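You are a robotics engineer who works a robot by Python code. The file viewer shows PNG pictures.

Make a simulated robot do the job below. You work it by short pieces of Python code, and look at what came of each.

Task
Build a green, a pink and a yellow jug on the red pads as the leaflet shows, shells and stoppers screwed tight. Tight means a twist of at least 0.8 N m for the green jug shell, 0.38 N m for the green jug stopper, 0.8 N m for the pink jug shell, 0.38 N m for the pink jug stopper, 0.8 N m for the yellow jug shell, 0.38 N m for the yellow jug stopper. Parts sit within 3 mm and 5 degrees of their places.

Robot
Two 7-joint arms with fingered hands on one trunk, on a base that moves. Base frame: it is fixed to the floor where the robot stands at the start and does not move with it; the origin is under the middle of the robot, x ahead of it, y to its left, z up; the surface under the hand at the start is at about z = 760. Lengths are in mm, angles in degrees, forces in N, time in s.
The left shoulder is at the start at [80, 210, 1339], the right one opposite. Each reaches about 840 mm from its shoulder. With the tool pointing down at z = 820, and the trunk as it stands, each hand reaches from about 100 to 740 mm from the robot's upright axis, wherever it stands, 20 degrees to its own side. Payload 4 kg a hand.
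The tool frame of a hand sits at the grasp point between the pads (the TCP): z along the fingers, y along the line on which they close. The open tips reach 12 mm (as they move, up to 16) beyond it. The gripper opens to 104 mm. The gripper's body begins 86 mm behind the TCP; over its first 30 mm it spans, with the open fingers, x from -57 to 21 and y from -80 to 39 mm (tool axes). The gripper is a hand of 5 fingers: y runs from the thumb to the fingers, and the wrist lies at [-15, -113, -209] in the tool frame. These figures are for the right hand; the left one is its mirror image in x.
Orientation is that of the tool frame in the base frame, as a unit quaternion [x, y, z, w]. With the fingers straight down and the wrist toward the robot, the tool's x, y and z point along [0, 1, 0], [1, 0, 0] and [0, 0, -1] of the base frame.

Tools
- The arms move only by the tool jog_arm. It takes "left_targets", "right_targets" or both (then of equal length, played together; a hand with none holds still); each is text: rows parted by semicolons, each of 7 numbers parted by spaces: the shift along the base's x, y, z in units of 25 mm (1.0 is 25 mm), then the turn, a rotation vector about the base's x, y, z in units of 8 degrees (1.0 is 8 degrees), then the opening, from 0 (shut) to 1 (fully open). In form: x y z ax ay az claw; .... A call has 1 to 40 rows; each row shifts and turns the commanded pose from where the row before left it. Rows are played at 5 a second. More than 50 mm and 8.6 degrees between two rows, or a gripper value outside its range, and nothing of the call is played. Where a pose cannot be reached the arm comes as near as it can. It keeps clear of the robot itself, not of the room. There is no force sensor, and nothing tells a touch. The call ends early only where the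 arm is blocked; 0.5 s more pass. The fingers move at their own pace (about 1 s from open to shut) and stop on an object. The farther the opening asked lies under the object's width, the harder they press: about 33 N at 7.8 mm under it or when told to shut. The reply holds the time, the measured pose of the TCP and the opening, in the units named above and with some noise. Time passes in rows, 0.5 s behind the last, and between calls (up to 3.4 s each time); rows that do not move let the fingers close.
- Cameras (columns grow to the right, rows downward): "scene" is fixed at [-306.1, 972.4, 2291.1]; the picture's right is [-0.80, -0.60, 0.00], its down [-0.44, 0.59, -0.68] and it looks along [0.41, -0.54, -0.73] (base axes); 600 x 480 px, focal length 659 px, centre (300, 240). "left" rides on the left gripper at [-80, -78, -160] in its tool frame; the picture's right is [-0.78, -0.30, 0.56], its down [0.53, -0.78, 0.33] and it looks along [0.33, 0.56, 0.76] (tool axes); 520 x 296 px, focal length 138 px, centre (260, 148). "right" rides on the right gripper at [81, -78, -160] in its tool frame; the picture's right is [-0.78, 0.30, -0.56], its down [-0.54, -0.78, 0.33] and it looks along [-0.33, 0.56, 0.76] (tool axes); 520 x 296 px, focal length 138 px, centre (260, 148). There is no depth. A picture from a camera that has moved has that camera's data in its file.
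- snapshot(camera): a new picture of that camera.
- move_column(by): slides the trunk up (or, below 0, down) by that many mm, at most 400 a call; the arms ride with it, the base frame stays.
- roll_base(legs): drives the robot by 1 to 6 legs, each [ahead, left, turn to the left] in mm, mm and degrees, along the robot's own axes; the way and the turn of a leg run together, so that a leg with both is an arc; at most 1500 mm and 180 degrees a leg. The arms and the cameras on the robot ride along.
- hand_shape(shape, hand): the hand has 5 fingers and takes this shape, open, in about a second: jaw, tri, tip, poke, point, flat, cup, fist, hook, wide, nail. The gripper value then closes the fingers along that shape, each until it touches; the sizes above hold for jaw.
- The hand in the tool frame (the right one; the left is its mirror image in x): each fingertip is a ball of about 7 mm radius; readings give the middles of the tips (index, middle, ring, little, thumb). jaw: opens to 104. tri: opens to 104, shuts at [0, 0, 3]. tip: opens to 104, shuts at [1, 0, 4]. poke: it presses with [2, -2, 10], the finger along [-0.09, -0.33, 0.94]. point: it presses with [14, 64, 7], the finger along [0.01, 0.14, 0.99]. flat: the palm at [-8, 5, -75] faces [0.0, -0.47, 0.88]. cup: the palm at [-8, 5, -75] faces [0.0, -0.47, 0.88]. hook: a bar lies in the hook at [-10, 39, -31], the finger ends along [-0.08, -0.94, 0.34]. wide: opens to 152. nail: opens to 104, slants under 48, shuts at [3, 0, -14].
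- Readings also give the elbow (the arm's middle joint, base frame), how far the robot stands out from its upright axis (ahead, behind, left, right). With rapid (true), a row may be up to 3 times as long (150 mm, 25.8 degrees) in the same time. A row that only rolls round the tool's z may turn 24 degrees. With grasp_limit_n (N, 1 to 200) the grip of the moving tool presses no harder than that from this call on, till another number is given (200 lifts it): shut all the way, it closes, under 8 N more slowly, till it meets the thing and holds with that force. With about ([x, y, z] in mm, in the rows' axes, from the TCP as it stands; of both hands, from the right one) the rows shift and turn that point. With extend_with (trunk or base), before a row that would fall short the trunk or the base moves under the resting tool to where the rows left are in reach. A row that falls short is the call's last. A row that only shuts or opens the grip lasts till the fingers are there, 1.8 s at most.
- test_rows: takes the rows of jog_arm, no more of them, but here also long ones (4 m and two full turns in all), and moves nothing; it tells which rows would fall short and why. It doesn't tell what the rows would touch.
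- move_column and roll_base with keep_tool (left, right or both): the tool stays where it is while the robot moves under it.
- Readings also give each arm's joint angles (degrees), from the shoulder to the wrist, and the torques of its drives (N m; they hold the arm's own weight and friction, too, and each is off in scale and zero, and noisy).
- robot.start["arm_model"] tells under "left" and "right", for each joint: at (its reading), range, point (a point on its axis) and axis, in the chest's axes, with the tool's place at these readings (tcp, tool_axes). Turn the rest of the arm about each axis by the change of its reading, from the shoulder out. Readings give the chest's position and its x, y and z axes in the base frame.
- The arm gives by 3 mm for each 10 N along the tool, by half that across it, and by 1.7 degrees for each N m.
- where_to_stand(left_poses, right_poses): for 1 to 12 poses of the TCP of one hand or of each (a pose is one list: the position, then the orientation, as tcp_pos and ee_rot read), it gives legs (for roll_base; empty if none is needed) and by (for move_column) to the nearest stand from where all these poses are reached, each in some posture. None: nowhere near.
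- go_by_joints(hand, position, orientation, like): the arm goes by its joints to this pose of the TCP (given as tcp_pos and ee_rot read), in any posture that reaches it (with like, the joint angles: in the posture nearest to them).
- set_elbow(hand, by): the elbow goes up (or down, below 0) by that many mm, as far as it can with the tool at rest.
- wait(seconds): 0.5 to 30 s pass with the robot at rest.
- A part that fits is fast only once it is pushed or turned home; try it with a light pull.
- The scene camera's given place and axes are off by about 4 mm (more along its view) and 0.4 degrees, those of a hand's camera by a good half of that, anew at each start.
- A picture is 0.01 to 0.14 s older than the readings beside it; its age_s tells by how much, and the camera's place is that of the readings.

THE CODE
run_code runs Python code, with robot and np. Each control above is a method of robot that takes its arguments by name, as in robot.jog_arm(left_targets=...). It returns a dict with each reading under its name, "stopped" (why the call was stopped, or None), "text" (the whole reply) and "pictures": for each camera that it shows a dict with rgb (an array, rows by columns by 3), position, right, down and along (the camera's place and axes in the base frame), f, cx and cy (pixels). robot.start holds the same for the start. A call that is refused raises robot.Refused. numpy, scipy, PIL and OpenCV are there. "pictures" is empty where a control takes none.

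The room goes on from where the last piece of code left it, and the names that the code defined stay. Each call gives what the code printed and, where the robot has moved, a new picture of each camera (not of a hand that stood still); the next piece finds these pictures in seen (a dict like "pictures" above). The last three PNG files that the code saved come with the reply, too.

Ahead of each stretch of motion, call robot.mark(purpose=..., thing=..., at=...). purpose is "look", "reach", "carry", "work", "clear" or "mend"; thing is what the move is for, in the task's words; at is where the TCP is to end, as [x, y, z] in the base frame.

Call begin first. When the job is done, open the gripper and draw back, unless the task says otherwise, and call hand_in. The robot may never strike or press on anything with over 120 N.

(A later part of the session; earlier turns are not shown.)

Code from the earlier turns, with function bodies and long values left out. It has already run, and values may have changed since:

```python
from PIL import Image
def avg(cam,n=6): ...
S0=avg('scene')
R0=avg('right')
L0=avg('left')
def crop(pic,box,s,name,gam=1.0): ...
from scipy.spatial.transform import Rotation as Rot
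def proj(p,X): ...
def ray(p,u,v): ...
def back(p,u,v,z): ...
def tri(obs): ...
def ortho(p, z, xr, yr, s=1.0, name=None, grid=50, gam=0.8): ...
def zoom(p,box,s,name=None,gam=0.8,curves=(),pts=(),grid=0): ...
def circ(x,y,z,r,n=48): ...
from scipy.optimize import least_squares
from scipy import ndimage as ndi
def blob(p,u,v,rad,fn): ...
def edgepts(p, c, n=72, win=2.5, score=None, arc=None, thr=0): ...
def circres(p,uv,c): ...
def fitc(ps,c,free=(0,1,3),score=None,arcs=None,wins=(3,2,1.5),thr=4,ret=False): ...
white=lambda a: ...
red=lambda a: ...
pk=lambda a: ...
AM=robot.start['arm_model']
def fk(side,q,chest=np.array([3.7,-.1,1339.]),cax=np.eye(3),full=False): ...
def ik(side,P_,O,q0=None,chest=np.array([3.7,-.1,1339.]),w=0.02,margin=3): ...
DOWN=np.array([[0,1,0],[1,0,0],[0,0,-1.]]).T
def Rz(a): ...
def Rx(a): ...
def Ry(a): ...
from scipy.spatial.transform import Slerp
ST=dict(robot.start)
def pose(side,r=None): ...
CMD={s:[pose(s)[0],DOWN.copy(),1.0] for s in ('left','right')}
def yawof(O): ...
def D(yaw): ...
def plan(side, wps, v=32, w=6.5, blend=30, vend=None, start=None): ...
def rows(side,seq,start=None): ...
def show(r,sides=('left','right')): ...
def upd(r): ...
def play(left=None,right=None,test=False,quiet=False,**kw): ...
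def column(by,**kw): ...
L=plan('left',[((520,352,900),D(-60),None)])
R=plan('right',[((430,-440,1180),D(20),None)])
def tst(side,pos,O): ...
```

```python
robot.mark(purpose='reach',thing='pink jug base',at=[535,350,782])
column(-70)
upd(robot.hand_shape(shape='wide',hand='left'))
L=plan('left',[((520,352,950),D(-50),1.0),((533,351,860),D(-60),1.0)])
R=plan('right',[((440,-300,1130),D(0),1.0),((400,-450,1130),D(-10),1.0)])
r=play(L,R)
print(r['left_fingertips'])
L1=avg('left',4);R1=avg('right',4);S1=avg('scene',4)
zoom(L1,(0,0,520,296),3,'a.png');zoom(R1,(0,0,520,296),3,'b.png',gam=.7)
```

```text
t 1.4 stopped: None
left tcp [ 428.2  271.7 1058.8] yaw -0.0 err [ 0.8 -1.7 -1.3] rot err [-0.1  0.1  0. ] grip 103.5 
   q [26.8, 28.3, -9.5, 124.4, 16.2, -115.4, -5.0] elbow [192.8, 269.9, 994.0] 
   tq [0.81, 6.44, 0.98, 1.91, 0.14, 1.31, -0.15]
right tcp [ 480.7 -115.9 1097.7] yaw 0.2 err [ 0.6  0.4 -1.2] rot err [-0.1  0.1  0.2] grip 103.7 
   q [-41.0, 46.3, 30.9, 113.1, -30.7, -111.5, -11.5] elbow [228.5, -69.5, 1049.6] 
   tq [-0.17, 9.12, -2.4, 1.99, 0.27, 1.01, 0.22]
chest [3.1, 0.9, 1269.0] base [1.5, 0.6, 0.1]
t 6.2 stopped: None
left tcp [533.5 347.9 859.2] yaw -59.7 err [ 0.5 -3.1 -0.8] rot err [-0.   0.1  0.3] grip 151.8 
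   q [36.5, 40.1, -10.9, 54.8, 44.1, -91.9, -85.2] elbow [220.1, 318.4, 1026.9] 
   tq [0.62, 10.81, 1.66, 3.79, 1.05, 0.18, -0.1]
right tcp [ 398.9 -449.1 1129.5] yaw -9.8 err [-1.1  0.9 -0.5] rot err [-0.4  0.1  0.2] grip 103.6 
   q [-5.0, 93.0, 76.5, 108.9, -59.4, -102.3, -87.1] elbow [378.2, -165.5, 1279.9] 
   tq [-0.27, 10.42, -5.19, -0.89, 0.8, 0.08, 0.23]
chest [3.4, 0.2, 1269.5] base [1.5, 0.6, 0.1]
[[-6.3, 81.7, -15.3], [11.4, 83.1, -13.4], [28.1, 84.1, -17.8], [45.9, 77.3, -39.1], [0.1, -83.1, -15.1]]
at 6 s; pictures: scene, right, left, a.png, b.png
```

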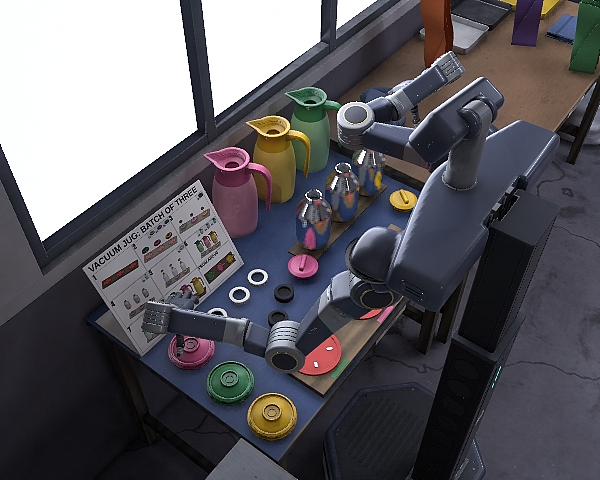

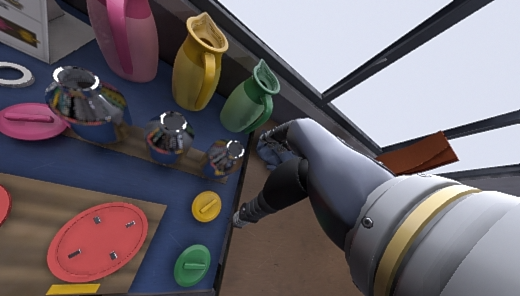

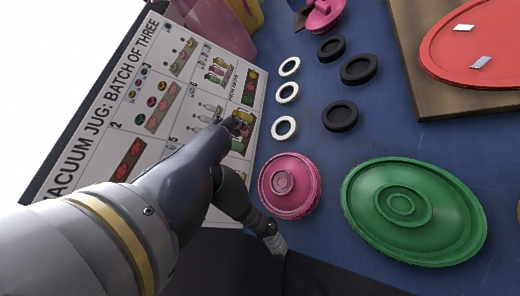

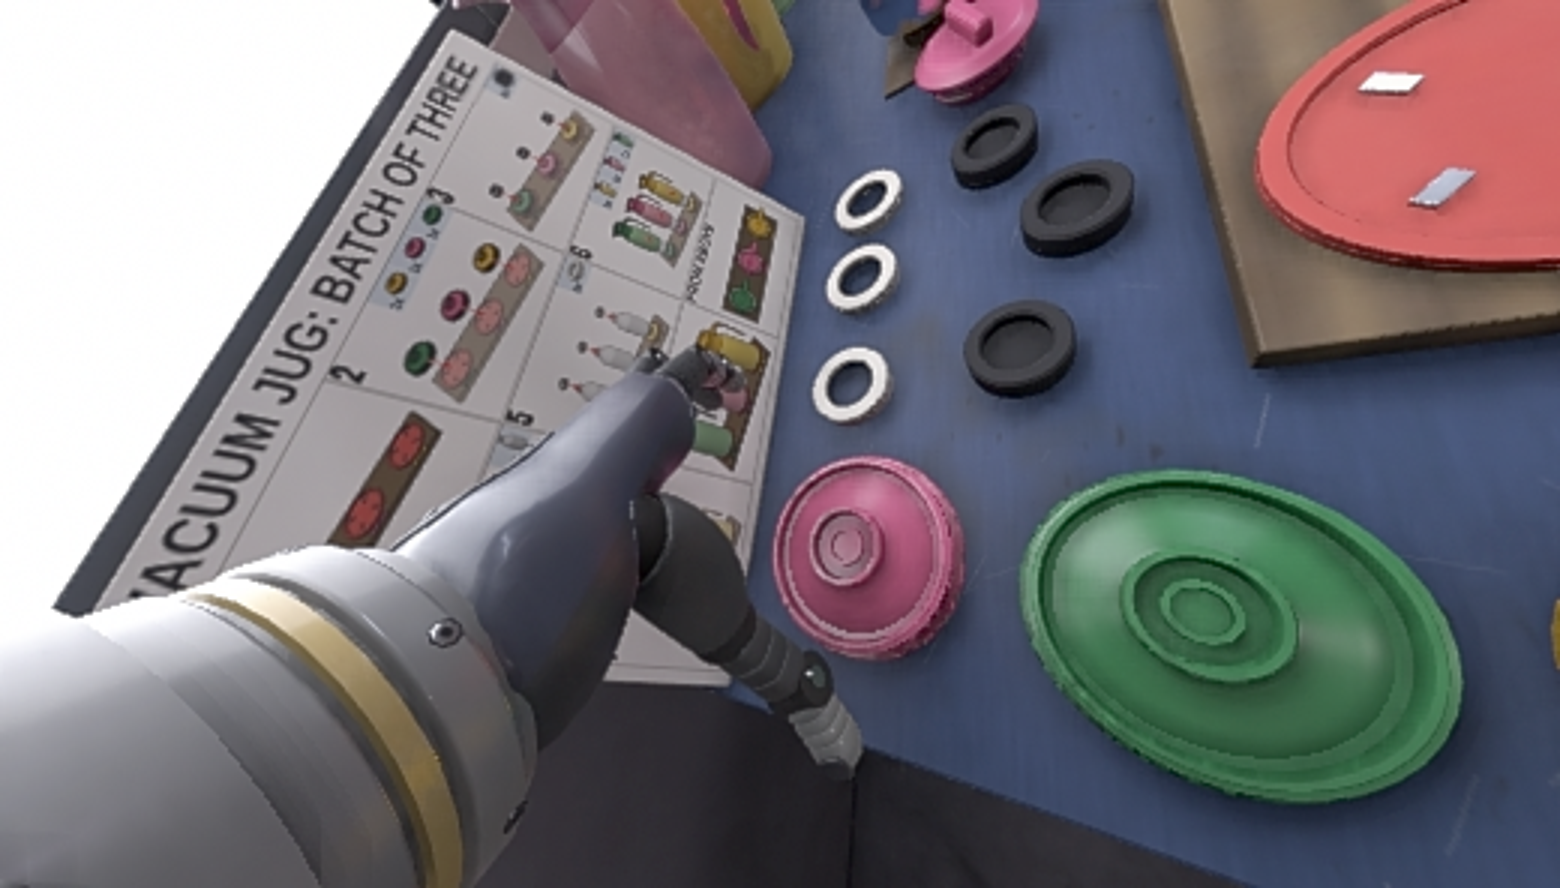

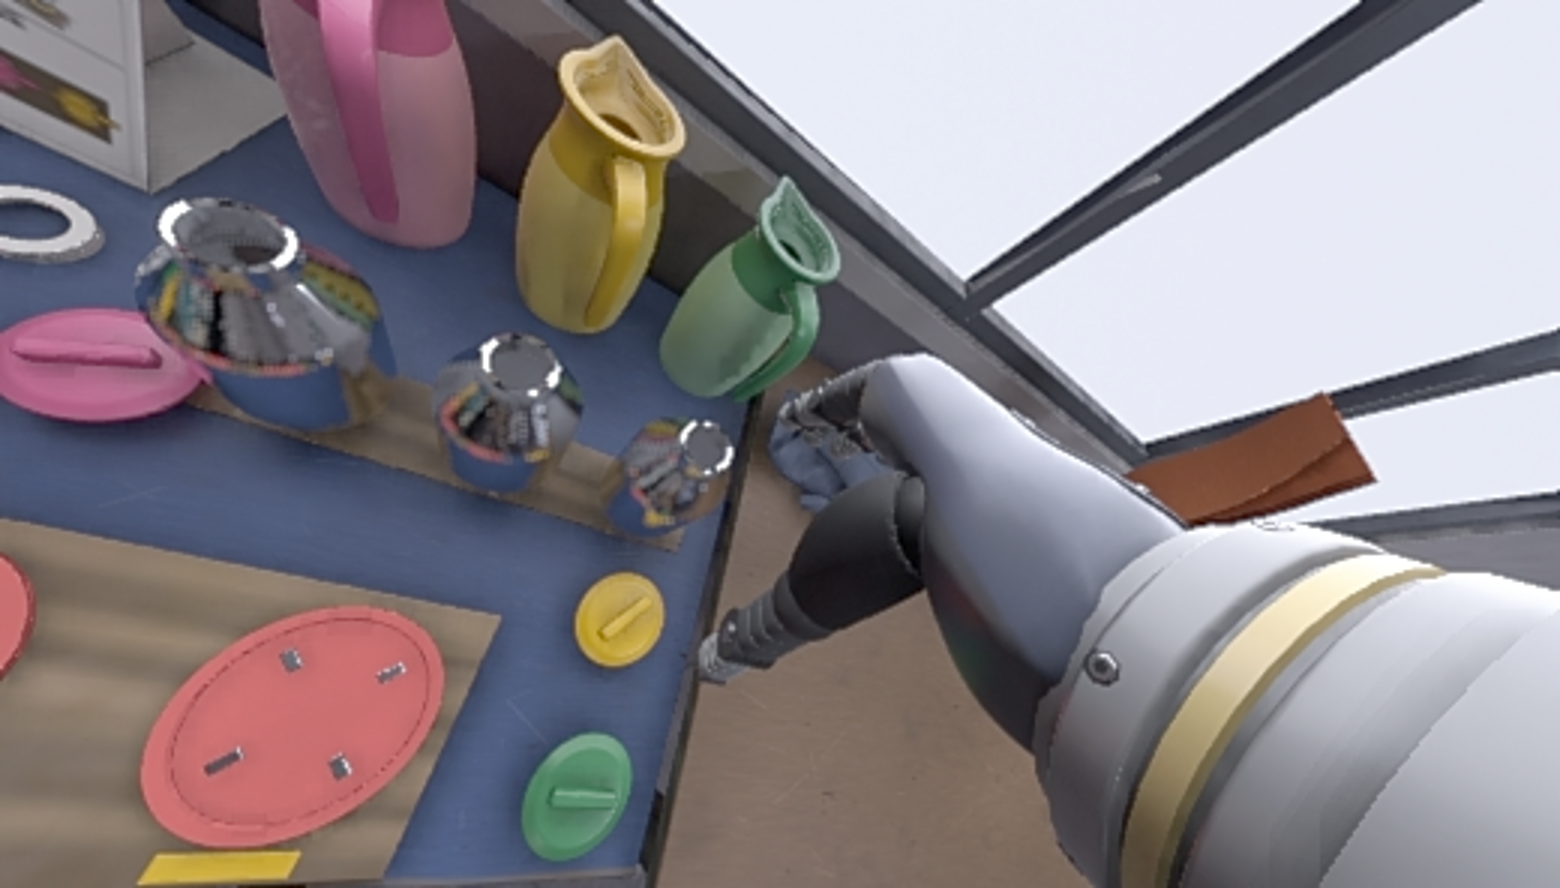

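```python
for i in range(3):
    p=robot.snapshot(camera='left')['pictures']['left']; print(p['position'],np.round(p['along']*1000))
zoom(L1,(245,140,500,280),6,'a.png',grid=10)
zoom(L1,(260,0,460,150),7,'b.png',grid=10,gam=.6)
zoom(S1,(195,80,430,290),6,'c.png',grid=10)
```

```text
[ 424.9  376.5 1020. ] [ 566. -314. -762.]
[ 424.9  376.5 1020. ] [ 566. -314. -762.]
[ 424.9  376.5 1020. ] [ 566. -314. -762.]
at 6 s; pictures: a.png, b.png, c.png
```

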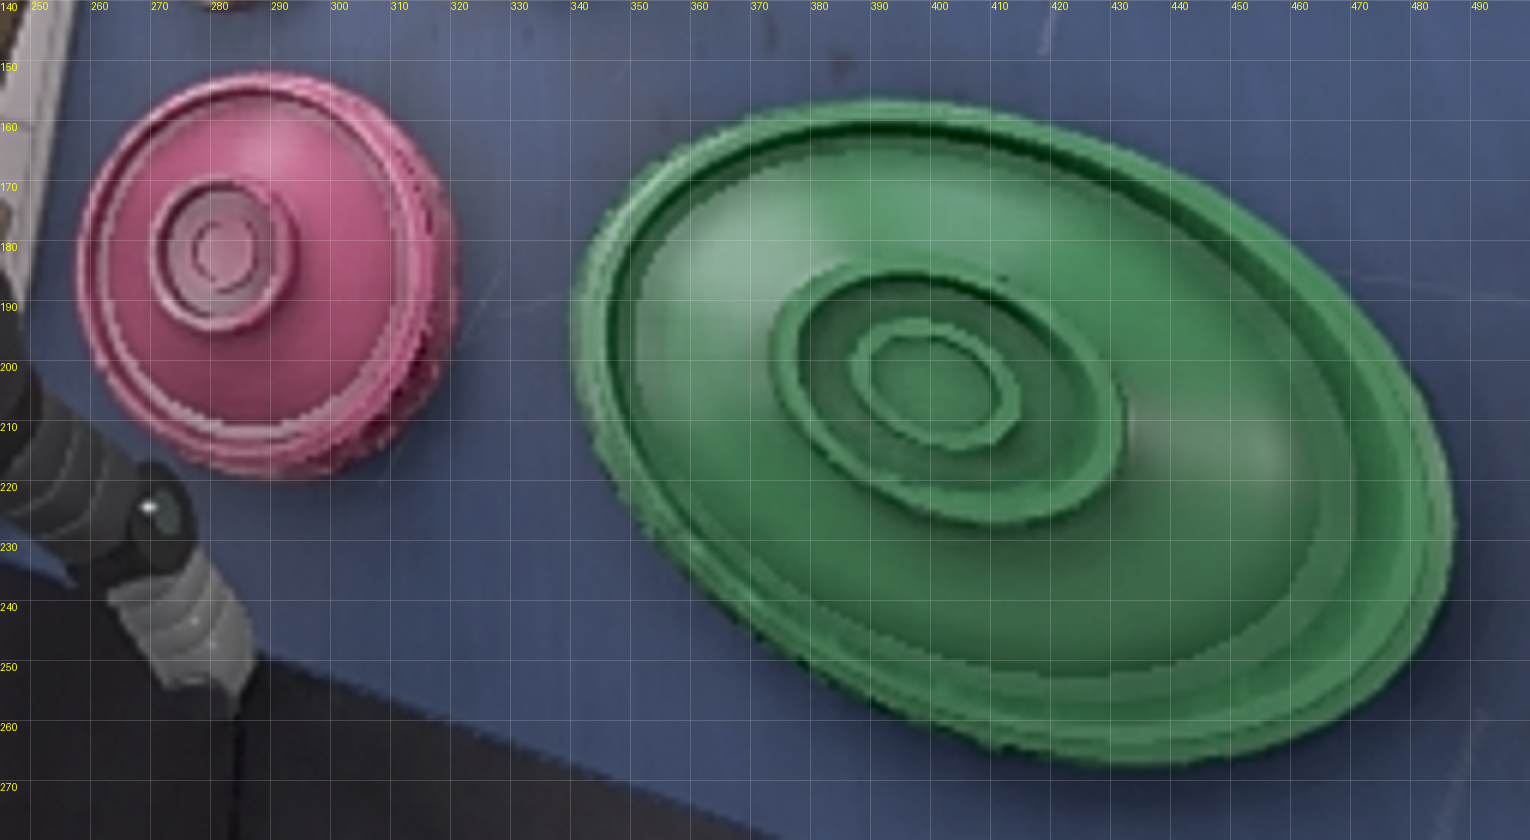

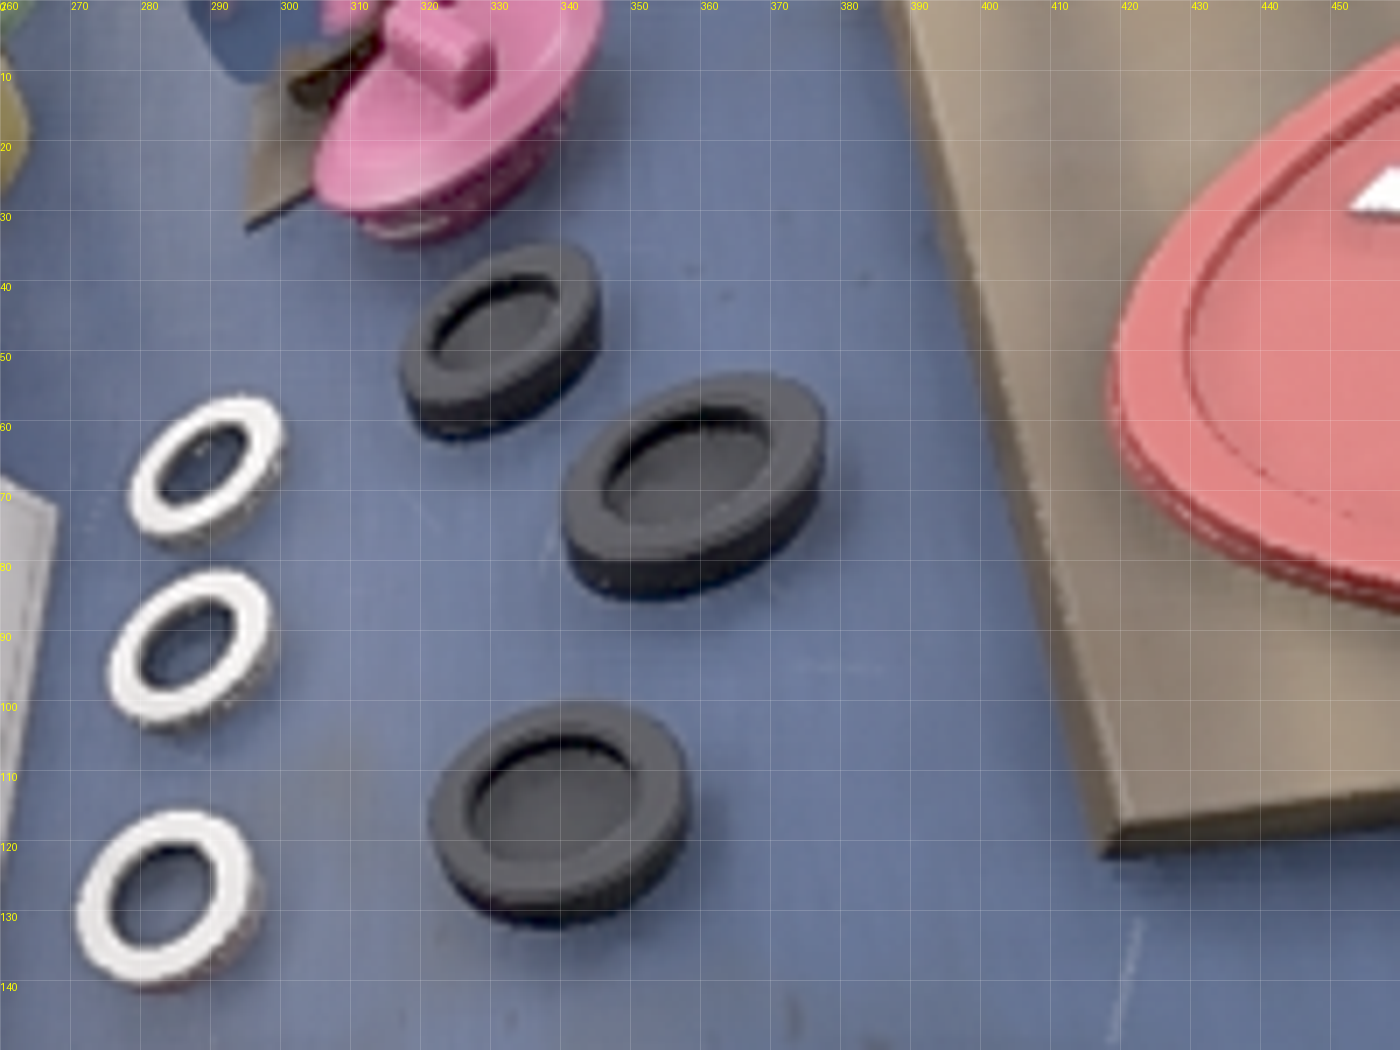

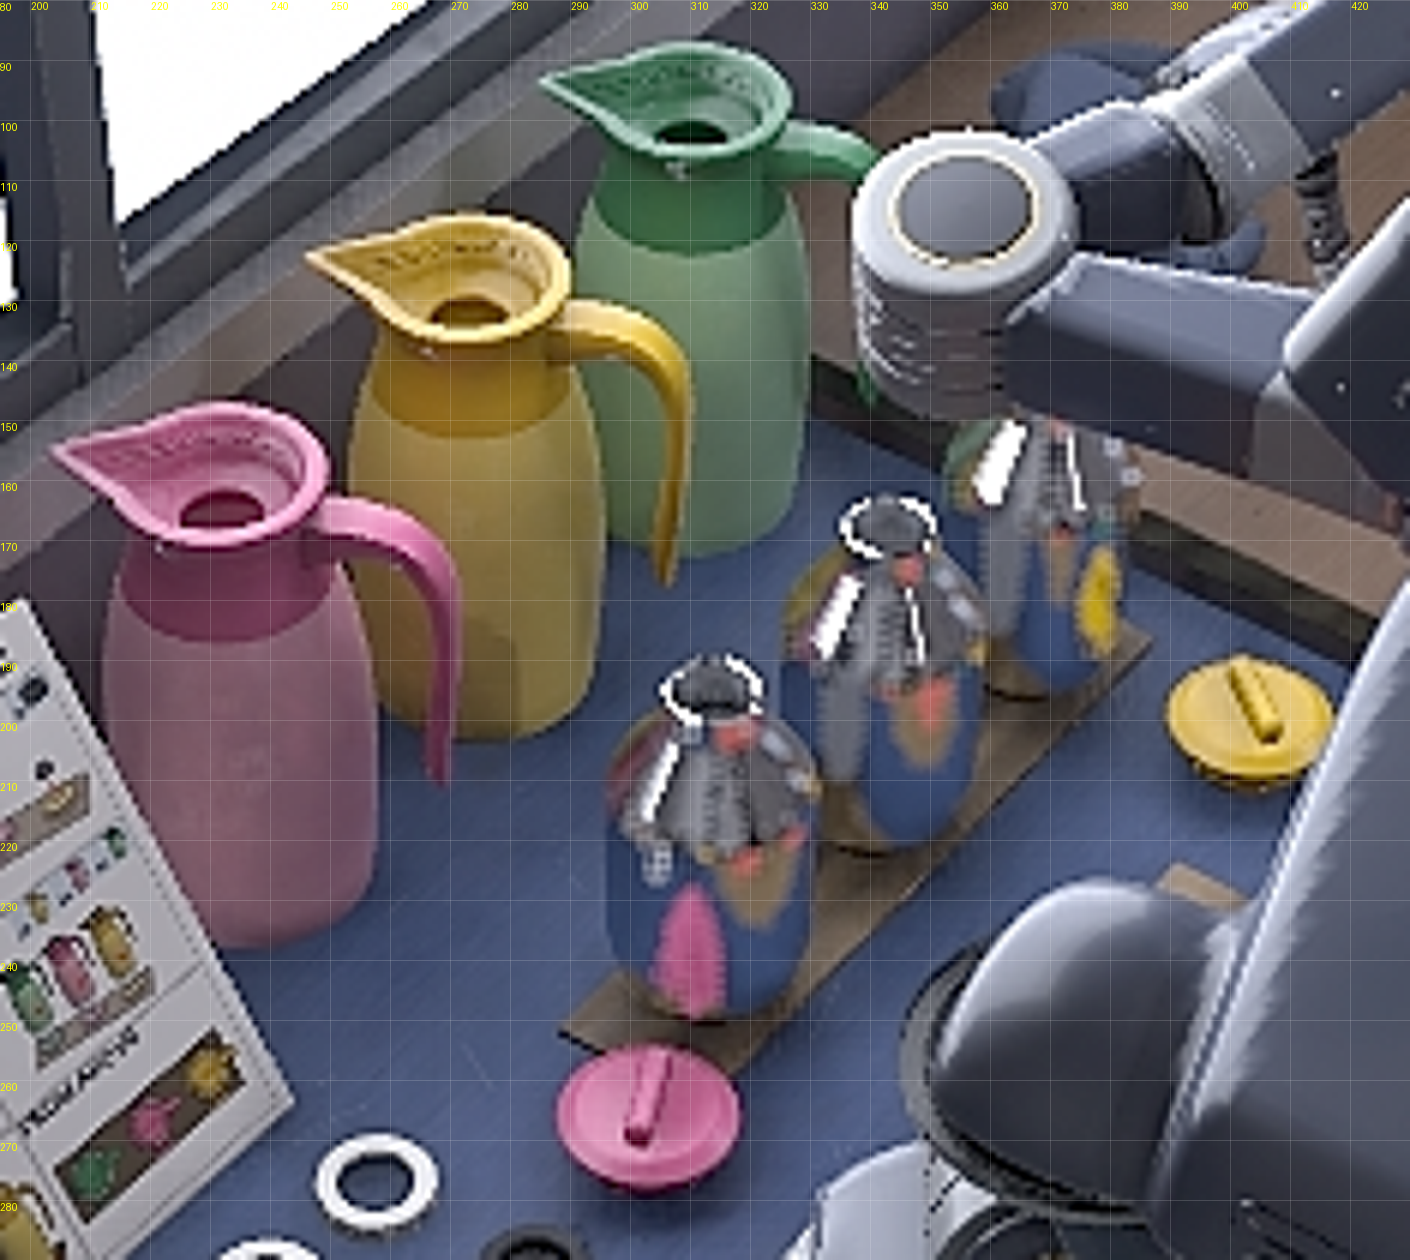

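```python
VIEWS={}; FEAT={}; OBS=[]; CAL={c:np.zeros(6) for c in ('scene','left','right')}; VN={}
def addview(n,p,cam): VIEWS[n]=(p,cam); VN[n]=np.zeros(6)
def corr(p,cam,cal=None,vn=None):
    cal=CAL[cam] if cal is None else cal
    A=np.stack([p['right'],p['down'],p['along']],1); U,_,Vt=np.linalg.svd(A); A=U@Vt
    x=cal if vn is None else cal+vn
    q=dict(p); q['position']=p['position']+A@x[:3]; B=A@Rot.from_rotvec(np.radians(x[3:])).as_matrix()
    q['right'],q['down'],q['along']=B.T; return q
def V(n): p,cam=VIEWS[n]; return corr(p,cam,vn=VN[n])
def obs_pt(v,f,u,w,sig=0.5): OBS.append(('p',v,f,np.array([u,w],float),sig))
def obs_c(v,f,score=None,arc=None,win=2.5,n=36,sig=0.5,far=None,refit=True):
    p=V(v); c=np.array(FEAT[f],float)
    if far is not None:
        a=np.degrees(np.arctan2(c[1]-p['position'][1],c[0]-p['position'][0]))+(0 if far>0 else 180); arc=(a-abs(far),a+abs(far))
    if refit: c=fitc(p,c,free=(0,1),score=score,arcs=[arc],wins=(win,),ret=True)[0]
    e=edgepts(p,c,n=n,win=1.5,score=score,arc=arc,thr=4)
    if len(e)<6: print('few',v,f); return
    X=np.array([back(p,u,w,c[2]) for u,w in e]); rad=X-c[:3]; rad/=np.linalg.norm(rad,axis=1)[:,None]; tan=np.cross([0,0,1],rad)
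    a=proj(p,X); tg=proj(p,X+tan*.1)-a; tg/=np.linalg.norm(tg,axis=1)[:,None]; dr=proj(p,X+rad)-a
    k=abs(dr[:,0]*tg[:,1]-dr[:,1]*tg[:,0])
    OBS[:]=[o for o in OBS if not(o[1]==v and o[2]==f)]
    OBS.append(('c',v,f,e,sig/k))
TIES=[]
def BA(verbose=True):
    fs=sorted({o[2] for o in OBS}); vs=sorted({o[1] for o in OBS if VIEWS[o[1]][1]!='scene'}); cs=list(CAL)
    x0=np.concatenate([CAL[c] for c in cs]+[VN[v] for v in vs]+[np.array(FEAT[f],float) for f in fs])
    def un(x):
        i=0;C={};N={};F={}
        for c in cs: C[c]=x[i:i+6];i+=6
        for v in vs: N[v]=x[i:i+6];i+=6
        for f in fs: k=len(FEAT[f]);F[f]=x[i:i+k];i+=k
        return C,N,F
    def fun(x,det=False):
        C,N,F=un(x); Q={v:corr(VIEWS[v][0],VIEWS[v][1],C[VIEWS[v][1]],N.get(v)) for v in {o[1] for o in OBS}}
        res=[]
        for k,v,f,e,s in OBS:
            r=(proj(Q[v],F[f][:3])-e)/s if k=='p' else circres(Q[v],e,F[f])/s
            res.append(np.sign(r)*np.sqrt(2*np.log1p(r*r/2)))
        if det: return res
        for c in cs: res.append(C[c]/([4,4,8,.3,.3,.3] if c=='scene' else [1.5,1.5,1.5,.2,.2,.2]))
        for v in vs: res.append(N[v]/[.7,.7,.7,.12,.12,.12])
        for a,b,i,s in TIES:
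            if a in F and b in F: res.append([(F[a][i]-F[b][i])/s])
        for f in fs: res.append((F[f]-FEAT[f])/30)
        return np.concatenate(res)
    r=least_squares(fun,x0); C,N,F=un(r.x); det=fun(r.x,True)
    CAL.update(C);VN.update(N);FEAT.update(F)
    if verbose:
        for c in cs: print(c,np.array2string(C[c],precision=2))
        for v in vs: print(v,np.array2string(N[v],precision=2))
        for f in fs: print(f,F[f],' '.join('%s:%.1f'%(o[1],np.sqrt(np.mean(d**2))) for o,d in zip(OBS,det) if o[2]==f))
for n,p,c in [('S0',S0,'scene'),('S1',S1,'scene'),('L0',L0,'left'),('L1',L1,'left'),('R0',R0,'right'),('R1',R1,'right')]: addview(n,p,c)
nwhite=lambda a:-a.min(-1)
for i,y in enumerate((229,131,47)):
    FEAT['sealo%d'%i]=[551,y,773,30.3];FEAT['seali%d'%i]=[551,y,773,19.2]
    for v in ('S0' if i<2 else 'S1','L0','L1','R0'):
        obs_c(v,'sealo%d'%i,white); obs_c(v,'seali%d'%i,nwhite)
    for k in range(3): TIES.append(('sealo%d'%i,'seali%d'%i,k,.1))
    if i: TIES+= [('sealo0','sealo%d'%i,2,.1),('sealo0','sealo%d'%i,3,.1)]
for i,y in enumerate((162,-64,-291)): FEAT['pad%d'%i]=[259,y,783,76]
TIES+=[('pad0','pad1',2,.1),('pad0','pad2',2,.1),('pad0','pad1',3,.1),('pad0','pad2',3,.1)]
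obs_c('L0','pad0',red);obs_c('L0','pad1',red,far=100);obs_c('R0','pad0',red,far=100);obs_c('R0','pad1',red,n=60);obs_c('R0','pad2',red,far=100);obs_c('R1','pad2',red)
obs_c('S0','pad0',red,arc=(-120,-60));
FEAT['bc']=[345.7,250.6,777]; obs_pt('S0','bc',268,358.3);obs_pt('L0','bc',341,217.2);obs_pt('L1','bc',419.2,118.8)
FEAT['lc']=[619,30,768]; obs_pt('L0','lc',354,113.5);obs_pt('R0','lc',181.7,143);obs_pt('L1','lc',268.2,72.3);obs_pt('S1','lc',244,263.6);obs_pt('R1','lc',50,64)
FEAT['hc']=[543,-88,772]; obs_pt('L0','hc',411.3,105.2);obs_pt('L1','hc',295,32.3);obs_pt('S1','hc',288,251.2);obs_pt('R0','hc',201,176.3)
FEAT['bc2']=[345,-378,777]; obs_pt('R1','bc2',167,205.3);obs_pt('R0','bc2',244,260.2);obs_pt('S1','bc2',391.5,223.8)
FEAT['sp']=[818,-51,1042]; obs_pt('S1','sp',203.3,155);obs_pt('R0','sp',253,81.3)
FEAT['sy']=[818,-240,1042]; obs_pt('S1','sy',245.7,122.5);obs_pt('R0','sy',293.5,116.3);obs_pt('R1','sy',205.3,12)
FEAT['sg']=[818,-430,1042]; obs_pt('S1','sg',284.7,93.3);obs_pt('R1','sg',262,59)
TIES+=[('sp','sy',2,.5),('sp','sg',2,.5),('bc','bc2',2,.3)]
BA()
```

```text
few L0 pad1
few R0 pad0
scene [-0.12 -0.71  2.89  0.02 -0.12 -0.01]
left [-0.43 -1.18 -1.42  0.13 -0.02  0.03]
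right [0.19 0.74 2.07 0.13 0.14 0.09]
L0 [-0.31 -0.13  0.24  0.05 -0.05  0.05]
L1 [ 0.21 -0.13 -0.55 -0.01  0.04 -0.05]
R0 [-0.15  0.02  0.62  0.03  0.03  0.05]
R1 [ 0.19  0.15 -0.17  0.01  0.02 -0.02]
bc [350.1 251.3 775.3] S0:0.6 L0:0.9 L1:0.4
bc2 [ 349.8 -377.2  775.3] R1:0.8 R0:0.4 S1:0.6
hc [547.  -93.1 765.7] L0:0.6 L1:0.3 S1:0.3 R0:1.0
lc [622.7  28.2 768.1] L0:0.2 R0:0.4 L1:0.4 S1:0.2 R1:0.1
pad0 [262.8 163.1 789.4  75. ] L0:0.3 S0:0.4
pad1 [263.  -61.8 789.4  75. ] R0:0.2
pad2 [ 262.8 -287.1  789.4   75. ] R0:0.2 R1:0.2
seali0 [553.1 229.3 774.4  19.1] S0:0.3 L0:0.3 L1:0.3 R0:0.3
seali1 [552.4 131.5 774.4  19.2] S0:0.4 L0:0.3 L1:0.3 R0:0.3
seali2 [552.4  47.8 774.4  19.2] S1:0.3 L0:0.3 L1:0.3 R0:0.2
sealo0 [553.1 229.3 774.4  30. ] S0:0.3 L0:0.4 L1:0.4 R0:0.4
sealo1 [552.4 131.5 774.4  30. ] S0:0.4 L0:0.4 L1:0.4 R0:0.4
sealo2 [552.4  47.7 774.4  30. ] S1:0.4 L0:0.4 L1:0.3 R0:0.3
sg [ 827.4 -443.6 1037. ] S1:0.0 R1:0.1
sp [ 827.4  -54.  1037. ] S1:0.1 R0:0.2
sy [ 828.3 -248.2 1036.9] S1:0.1 R0:0.6 R1:0.6
at 6 s; pictures: none, as the robot has not moved
```

```python
gray=lambda a:a.mean(-1)
ngray=lambda a:-a.mean(-1)
FEAT['pad0'][2]=784
obs_c('L1','pad0',red,arc=(-40,20),win=5)
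obs_c('L0','pad1',red,arc=(-10,60),win=3)
obs_c('R0','pad0',red,arc=(-110,10),win=3)
# pins
FEAT['pin0a']=[293,195,786];obs_pt('L0','pin0a',375.8,231.3,1);obs_pt('L1','pin0a',481,62.5,1);obs_pt('S0','pin0a',296.8,352.5)
FEAT['pin0b']=[293,130,786];obs_pt('L0','pin0b',402.8,222.5,1);obs_pt('L1','pin0b',463.7,27.7,1);obs_pt('R0','pin0b',40.5,231.5,1)
FEAT['bcb']=[350,251,763];obs_pt('L1','bcb',417,122.3);obs_pt('S0','bcb',268,361.3)
TIES+=[('bc','bcb',0,.1),('bc','bcb',1,.1)]
BA()
p=V('L1')
print('green top ring outer',fitc(p,(384,365,785,57),score=lambda a:a[...,1]-a[...,2]*.7))
cs=[circ(537,350,783,56),circ(537,350,764,62),circ(537,350,792,22),circ(384,365,783,56),circ(384,365,764,62),circ(384,365,792,22)]
zoom(p,(245,140,500,280),6,'a.png',curves=cs)
zoom(p,(380,0,520,130),8,'b.png',curves=[circ(*FEAT['pad0']),circ(*FEAT['pad0'][:3],66),circ(*FEAT['pad0'][:2],776,75)])
```

```text
scene [-1.    2.67  2.91  0.11 -0.09  0.12]
left [-0.8  -1.32 -1.82  0.1   0.02  0.07]
right [1.12 1.47 2.7  0.18 0.13 0.08]
L0 [-0.02 -0.07  0.9   0.15 -0.09  0.11]
L1 [-0.16 -0.22 -1.29 -0.11  0.09 -0.08]
R0 [-0.25  0.12  0.56  0.04 -0.02  0.11]
R1 [ 0.5   0.2   0.02  0.03  0.07 -0.08]
bc [349.3 251.6 775.1] S0:0.3 L0:0.4 L1:0.2
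bc2 [ 350.  -378.2  775.1] R1:0.3 R0:0.1 S1:0.5
bcb [349.3 251.6 764.6] L1:0.3 S0:0.8
hc [547.1 -93.3 765.2] L0:0.7 L1:0.3 S1:0.3 R0:1.0
lc [623.4  27.4 766.6] L0:0.3 R0:0.5 L1:0.5 S1:0.2 R1:0.3
pad0 [262.2 163.3 783.4  75.9] L0:0.4 S0:0.6 L1:0.8 R0:0.4
pad1 [261.5 -62.7 783.4  75.9] R0:0.2 L0:0.3
pad2 [ 262.2 -288.8  783.4   75.9] R0:0.4 R1:0.2
pin0a [294.  195.4 787.9] L0:0.4 L1:0.3 S0:0.6
pin0b [293.8 131.7 786.9] L0:0.5 L1:0.3 R0:0.3
seali0 [553.5 229.3 773.9  19.2] S0:0.3 L0:0.3 L1:0.3 R0:0.3
seali1 [552.7 131.4 774.   19.3] S0:0.4 L0:0.3 L1:0.3 R0:0.3
seali2 [552.6  47.5 774.   19.2] S1:0.3 L0:0.3 L1:0.3 R0:0.2
sealo0 [553.5 229.3 774.   30. ] S0:0.3 L0:0.4 L1:0.3 R0:0.4
sealo1 [552.7 131.4 774.   30. ] S0:0.4 L0:0.4 L1:0.3 R0:0.4
sealo2 [552.6  47.5 774.   30. ] S1:0.4 L0:0.4 L1:0.3 R0:0.3
sg [ 826.9 -444.7 1037. ] S1:0.2 R1:0.3
sp [ 827.1  -54.7 1037. ] S1:0.2 R0:0.2
sy [ 828.  -249.3 1036.9] S1:0.1 R0:0.6 R1:0.5
green top ring outer (array([386.6, 365.1, 785. ,  59.2]), (72, 0.43))
at 6 s; pictures: a.png, b.png
```

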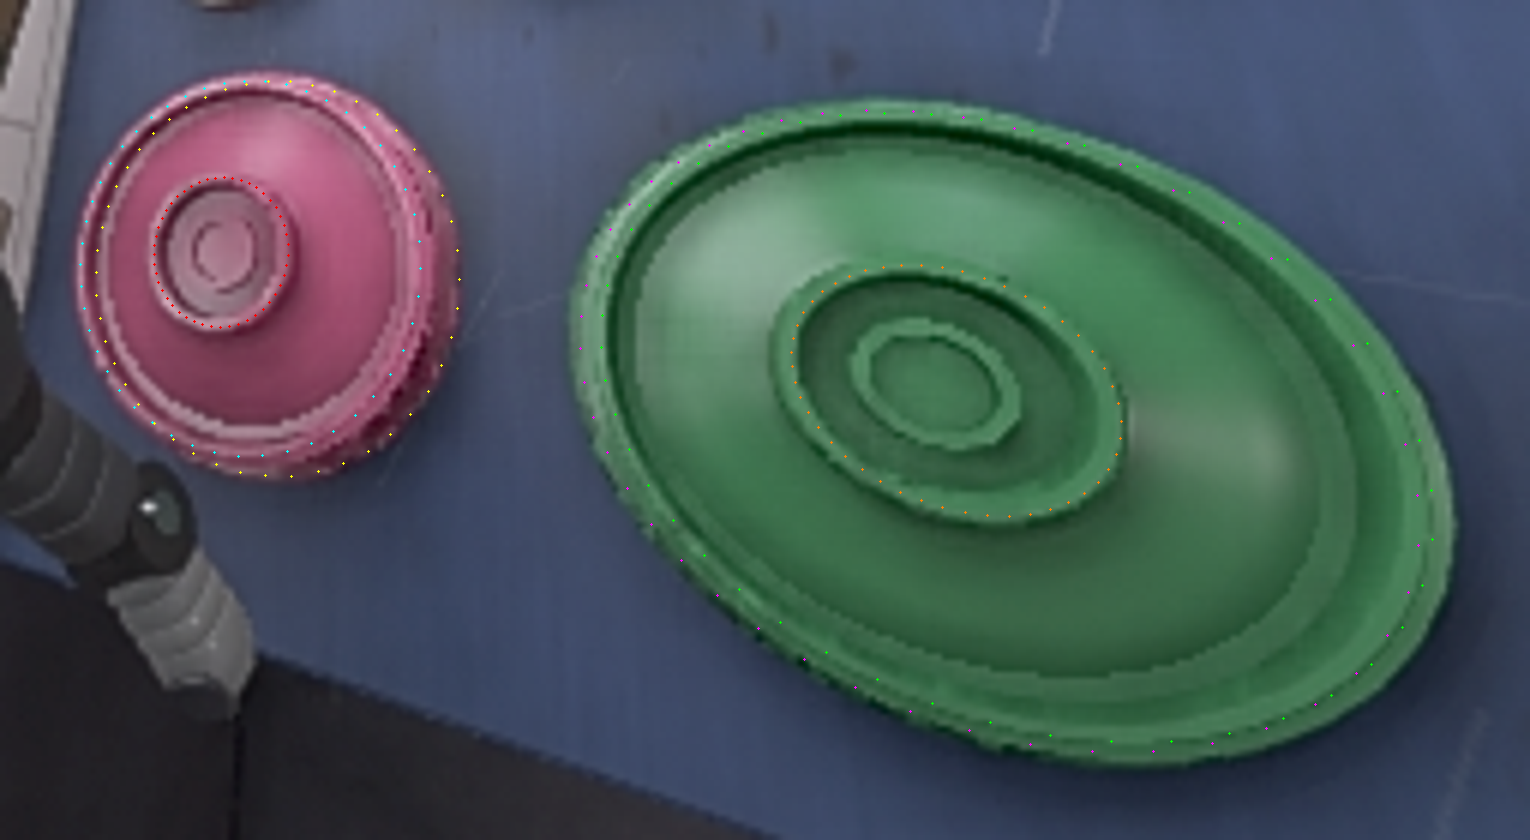

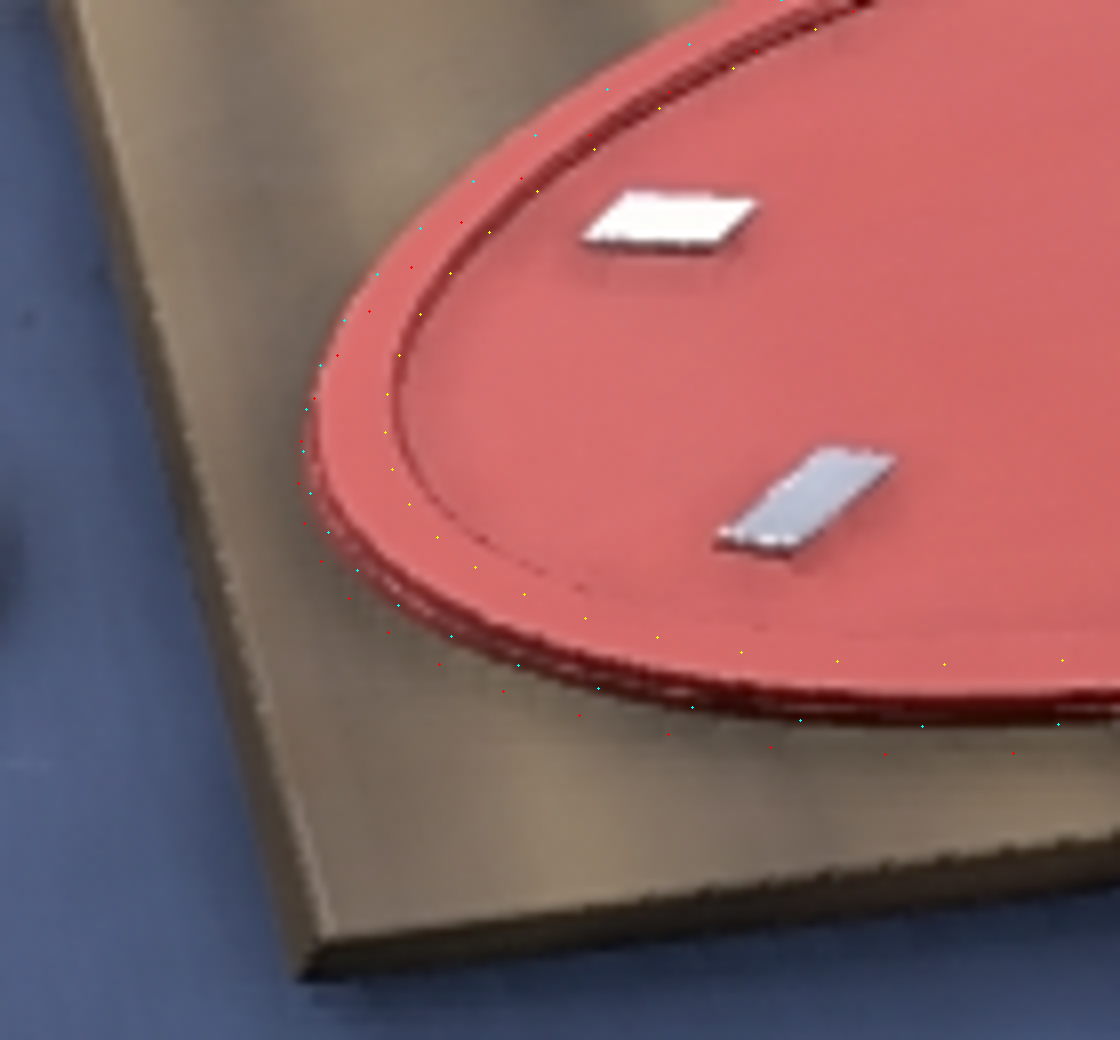

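```python
rch=lambda a:a[...,0]
for i in range(3): FEAT['pad%d'%i][2:]=[788,75]
obs_c('L1','pad0',rch,arc=(-40,110),win=4)
obs_c('L0','pad0',rch);obs_c('L0','pad1',rch,arc=(-10,110));obs_c('R0','pad0',rch,arc=(-110,10));obs_c('R0','pad1',rch,n=60);obs_c('R0','pad2',rch,far=100);obs_c('R1','pad2',rch)
obs_c('S0','pad0',rch,arc=(60,260))
# boss inner dark edge and ring inner edge
gch=lambda a:a[...,1]; ngch=lambda a:-a[...,1]
BA()
p=V('L1')
for v in ('L1','L0','S0'):
    print(v,'boss',fitc(V(v),(385,365,792,23.5),score=None,wins=(2,1.5)),fitc(V(v),(537,350,792,23.5),score=None,wins=(2,1.5)))
def prof(p,c,z,r,name,s=8,gam=.8,curves=()):
    return ortho(p,z,(c[0]-r,c[0]+r),(c[1]-r,c[1]+r),s,name,grid=10,gam=gam)
def multi(items,name):
    W=sum(i.width for i in items);H=max(i.height for i in items);im=Image.new('RGB',(W,H));x=0
    for i in items: im.paste(i,(x,0));x+=i.width
    im.save(name)
multi([prof(V(v),(538,350),785,70,None,5) for v in ('L1','S0','R0')],'a.png')
multi([prof(V(v),(386,365),785,70,None,5) for v in ('L1','S0','L0')],'b.png')
```

```text
scene [-1.42 -0.76  3.59  0.02 -0.09 -0.03]
left [-0.25 -1.29 -1.74  0.11 -0.05  0.05]
right [0.31 0.96 2.27 0.15 0.14 0.08]
L0 [-0.23 -0.2   0.34  0.06 -0.06  0.05]
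L1 [ 0.18 -0.09 -0.72 -0.02  0.04 -0.03]
R0 [-0.14  0.05  0.55  0.03  0.02  0.06]
R1 [ 0.21  0.16 -0.05  0.02  0.03 -0.03]
bc [349.5 251.2 774.9] S0:0.5 L0:0.7 L1:0.6
bc2 [ 349.9 -377.5  774.9] R1:0.8 R0:0.4 S1:0.6
bcb [349.5 251.2 763.7] L1:0.2 S0:0.6
hc [546.9 -93.1 765.6] L0:0.6 L1:0.3 S1:0.4 R0:1.0
lc [622.8  28.  767.8] L0:0.2 R0:0.4 L1:0.5 S1:0.2 R1:0.1
pad0 [262.5 162.9 787.8  75.1] L1:0.3 L0:0.3 R0:0.6 S0:0.3
pad1 [262.3 -62.1 787.8  75.1] L0:0.3 R0:0.3
pad2 [ 262.6 -287.4  787.8   75.1] R0:0.3 R1:0.3
pin0a [294.1 194.6 786.9] L0:0.3 L1:0.1 S0:0.3
pin0b [293.7 131.8 786.2] L0:0.3 L1:0.0 R0:0.3
seali0 [553.  229.3 774.3  19.1] S0:0.3 L0:0.3 L1:0.3 R0:0.3
seali1 [552.3 131.5 774.4  19.2] S0:0.4 L0:0.3 L1:0.3 R0:0.3
seali2 [552.2  47.7 774.3  19.2] S1:0.3 L0:0.3 L1:0.3 R0:0.2
sealo0 [553.  229.3 774.3  30. ] S0:0.3 L0:0.4 L1:0.4 R0:0.4
sealo1 [552.3 131.5 774.3  30. ] S0:0.4 L0:0.4 L1:0.3 R0:0.4
sealo2 [552.3  47.7 774.3  30. ] S1:0.4 L0:0.4 L1:0.3 R0:0.3
sg [ 827.8 -443.8 1036.6] S1:0.1 R1:0.2
sp [ 827.5  -54.1 1036.6] S1:0.1 R0:0.2
sy [ 828.6 -248.3 1036.6] S1:0.0 R0:0.6 R1:0.5
L1 boss (array([385.7, 363.9, 792. ,  23.6]), (71, 0.33)) (array([536.2, 350.2, 792. ,  21.6]), (70, 0.34))
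L0 boss (array([383.6, 364.9, 792. ,  22.4]), (63, 0.88)) (array([537.2, 348.8, 792. ,  22.6]), (63, 1.02))
S0 boss (array([382.9, 366.1, 792. ,  21.9]), (68, 0.31)) (array([536.2, 350.8, 792. ,  21.7]), (70, 0.49))
at 6 s; pictures: none, as the robot has not moved
```

View /workdir/runs/start0/a.png

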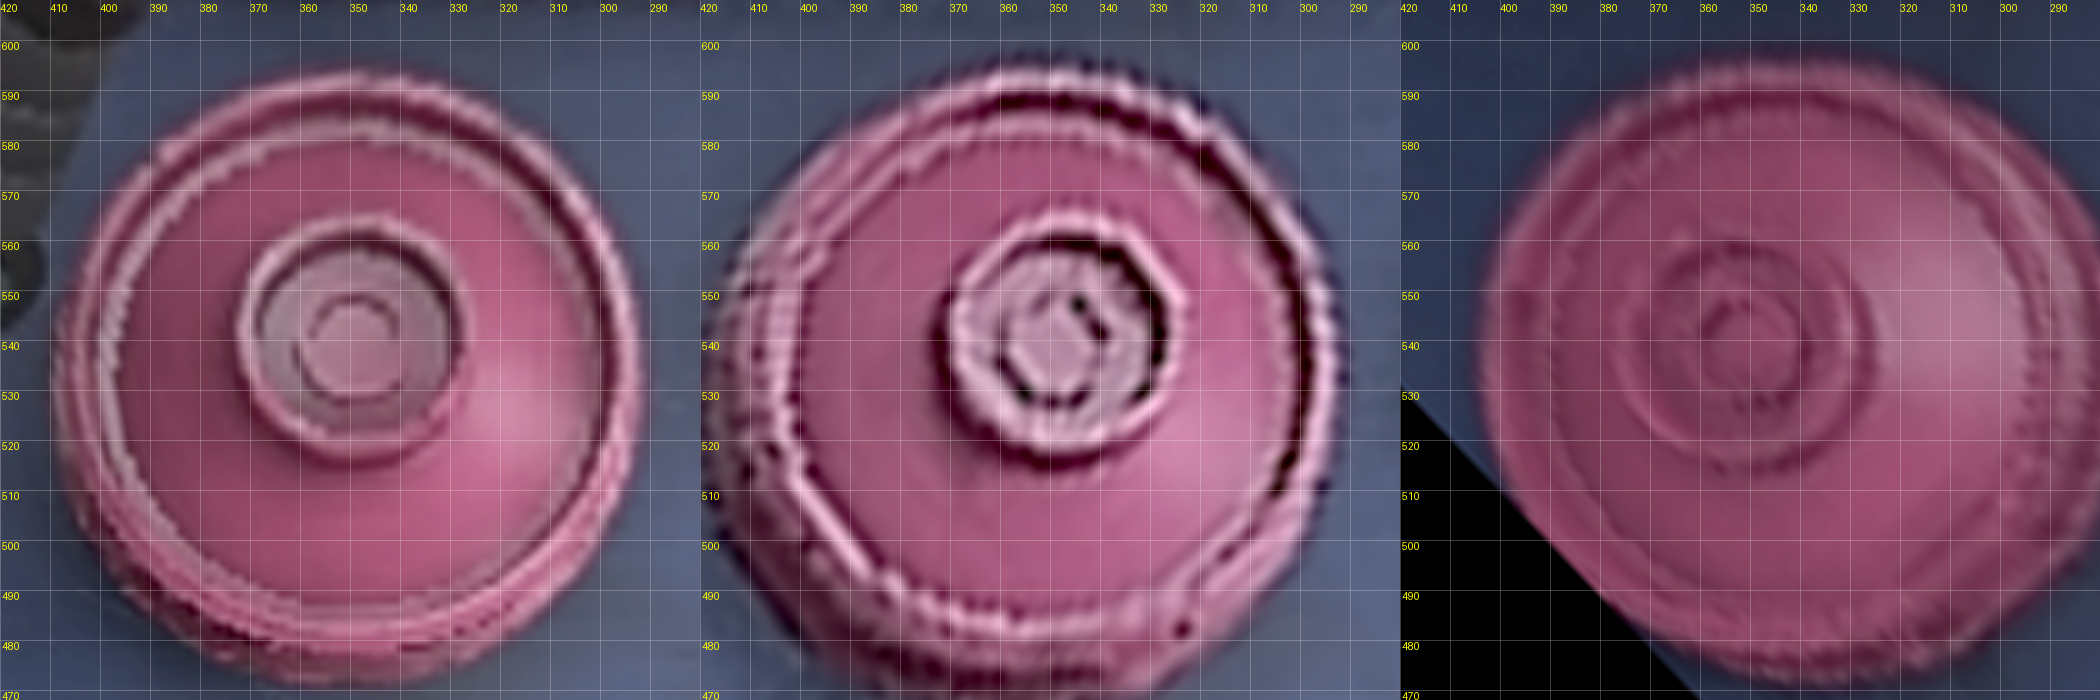

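View /workdir/runs/start0/b.png

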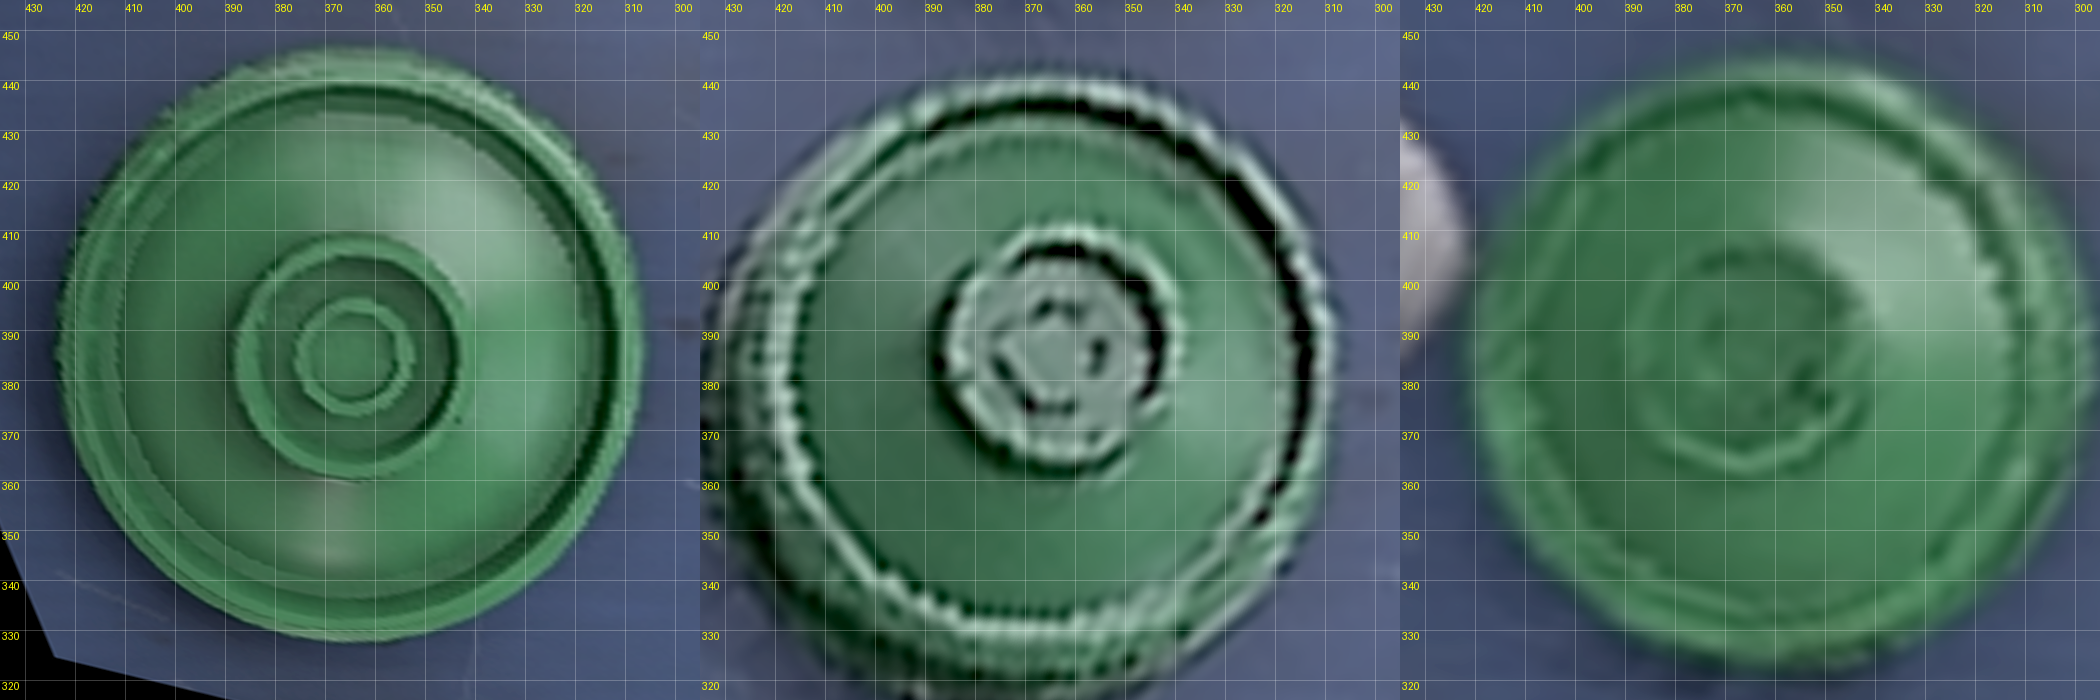

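```python
def trim(side,g=0.3):
    CMD[side][0]=CMD[side][0]+g*(pose(side)[0]-CMD[side][0])
CMD['left'][0]=CMD['left'][0]+[0.4,-1.6,-0.7]
def hold(side,g,n=1): return [[CMD[side][0],CMD[side][1],g]]*n
def at(c,O,off): return np.array(c,float)-O@np.array(off,float)
O=D(-60); g=at((537.5,350,780),O,(3,0,0))
L=plan('left',[(g+[0,0,25],O,0.93),(g,O,0.93,14)])
play(L)
r=play(hold('left',0.62),grasp_limit_n=20)
print(r['left_fingertips'])
L2=avg('left',3); zoom(V('L1') if 0 else L2,(180,80,400,260),6,'a.png')
```

```text
t 7.9 stopped: None
left tcp [533.3 348.8 780. ] yaw -59.7 err [-1.6  0.3  0. ] rot err [-0.   0.1  0.3] grip 141.8 
   q [35.0, 40.1, -10.4, 39.3, 44.5, -80.1, -95.1] elbow [226.7, 312.8, 1025.2] 
   tq [0.2, 11.36, 1.86, 3.84, 1.05, 0.11, -0.14]
chest [3.4, 0.2, 1269.5] base [1.5, 0.6, 0.1]
t 9.4 stopped: None
left tcp [534.  348.3 781.2] yaw -59.7 err [-0.9 -0.2  1.2] rot err [-0.1  0.1  0.3] grip 110.3 
   q [35.1, 40.2, -10.4, 39.4, 44.6, -80.3, -95.1] elbow [226.7, 312.8, 1025.2] 
   tq [0.62, 10.66, 1.75, 3.22, 0.67, -0.02, -0.26]
chest [3.2, -0.0, 1269.5] base [1.5, 0.6, 0.1]
[[-5.8, 60.4, 2.1], [10.2, 60.9, 2.9], [28.0, 54.2, 1.4], [43.1, 50.7, -16.3], [-1.7, -63.3, -1.3]]
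at 9 s; pictures: scene, left, a.png
```

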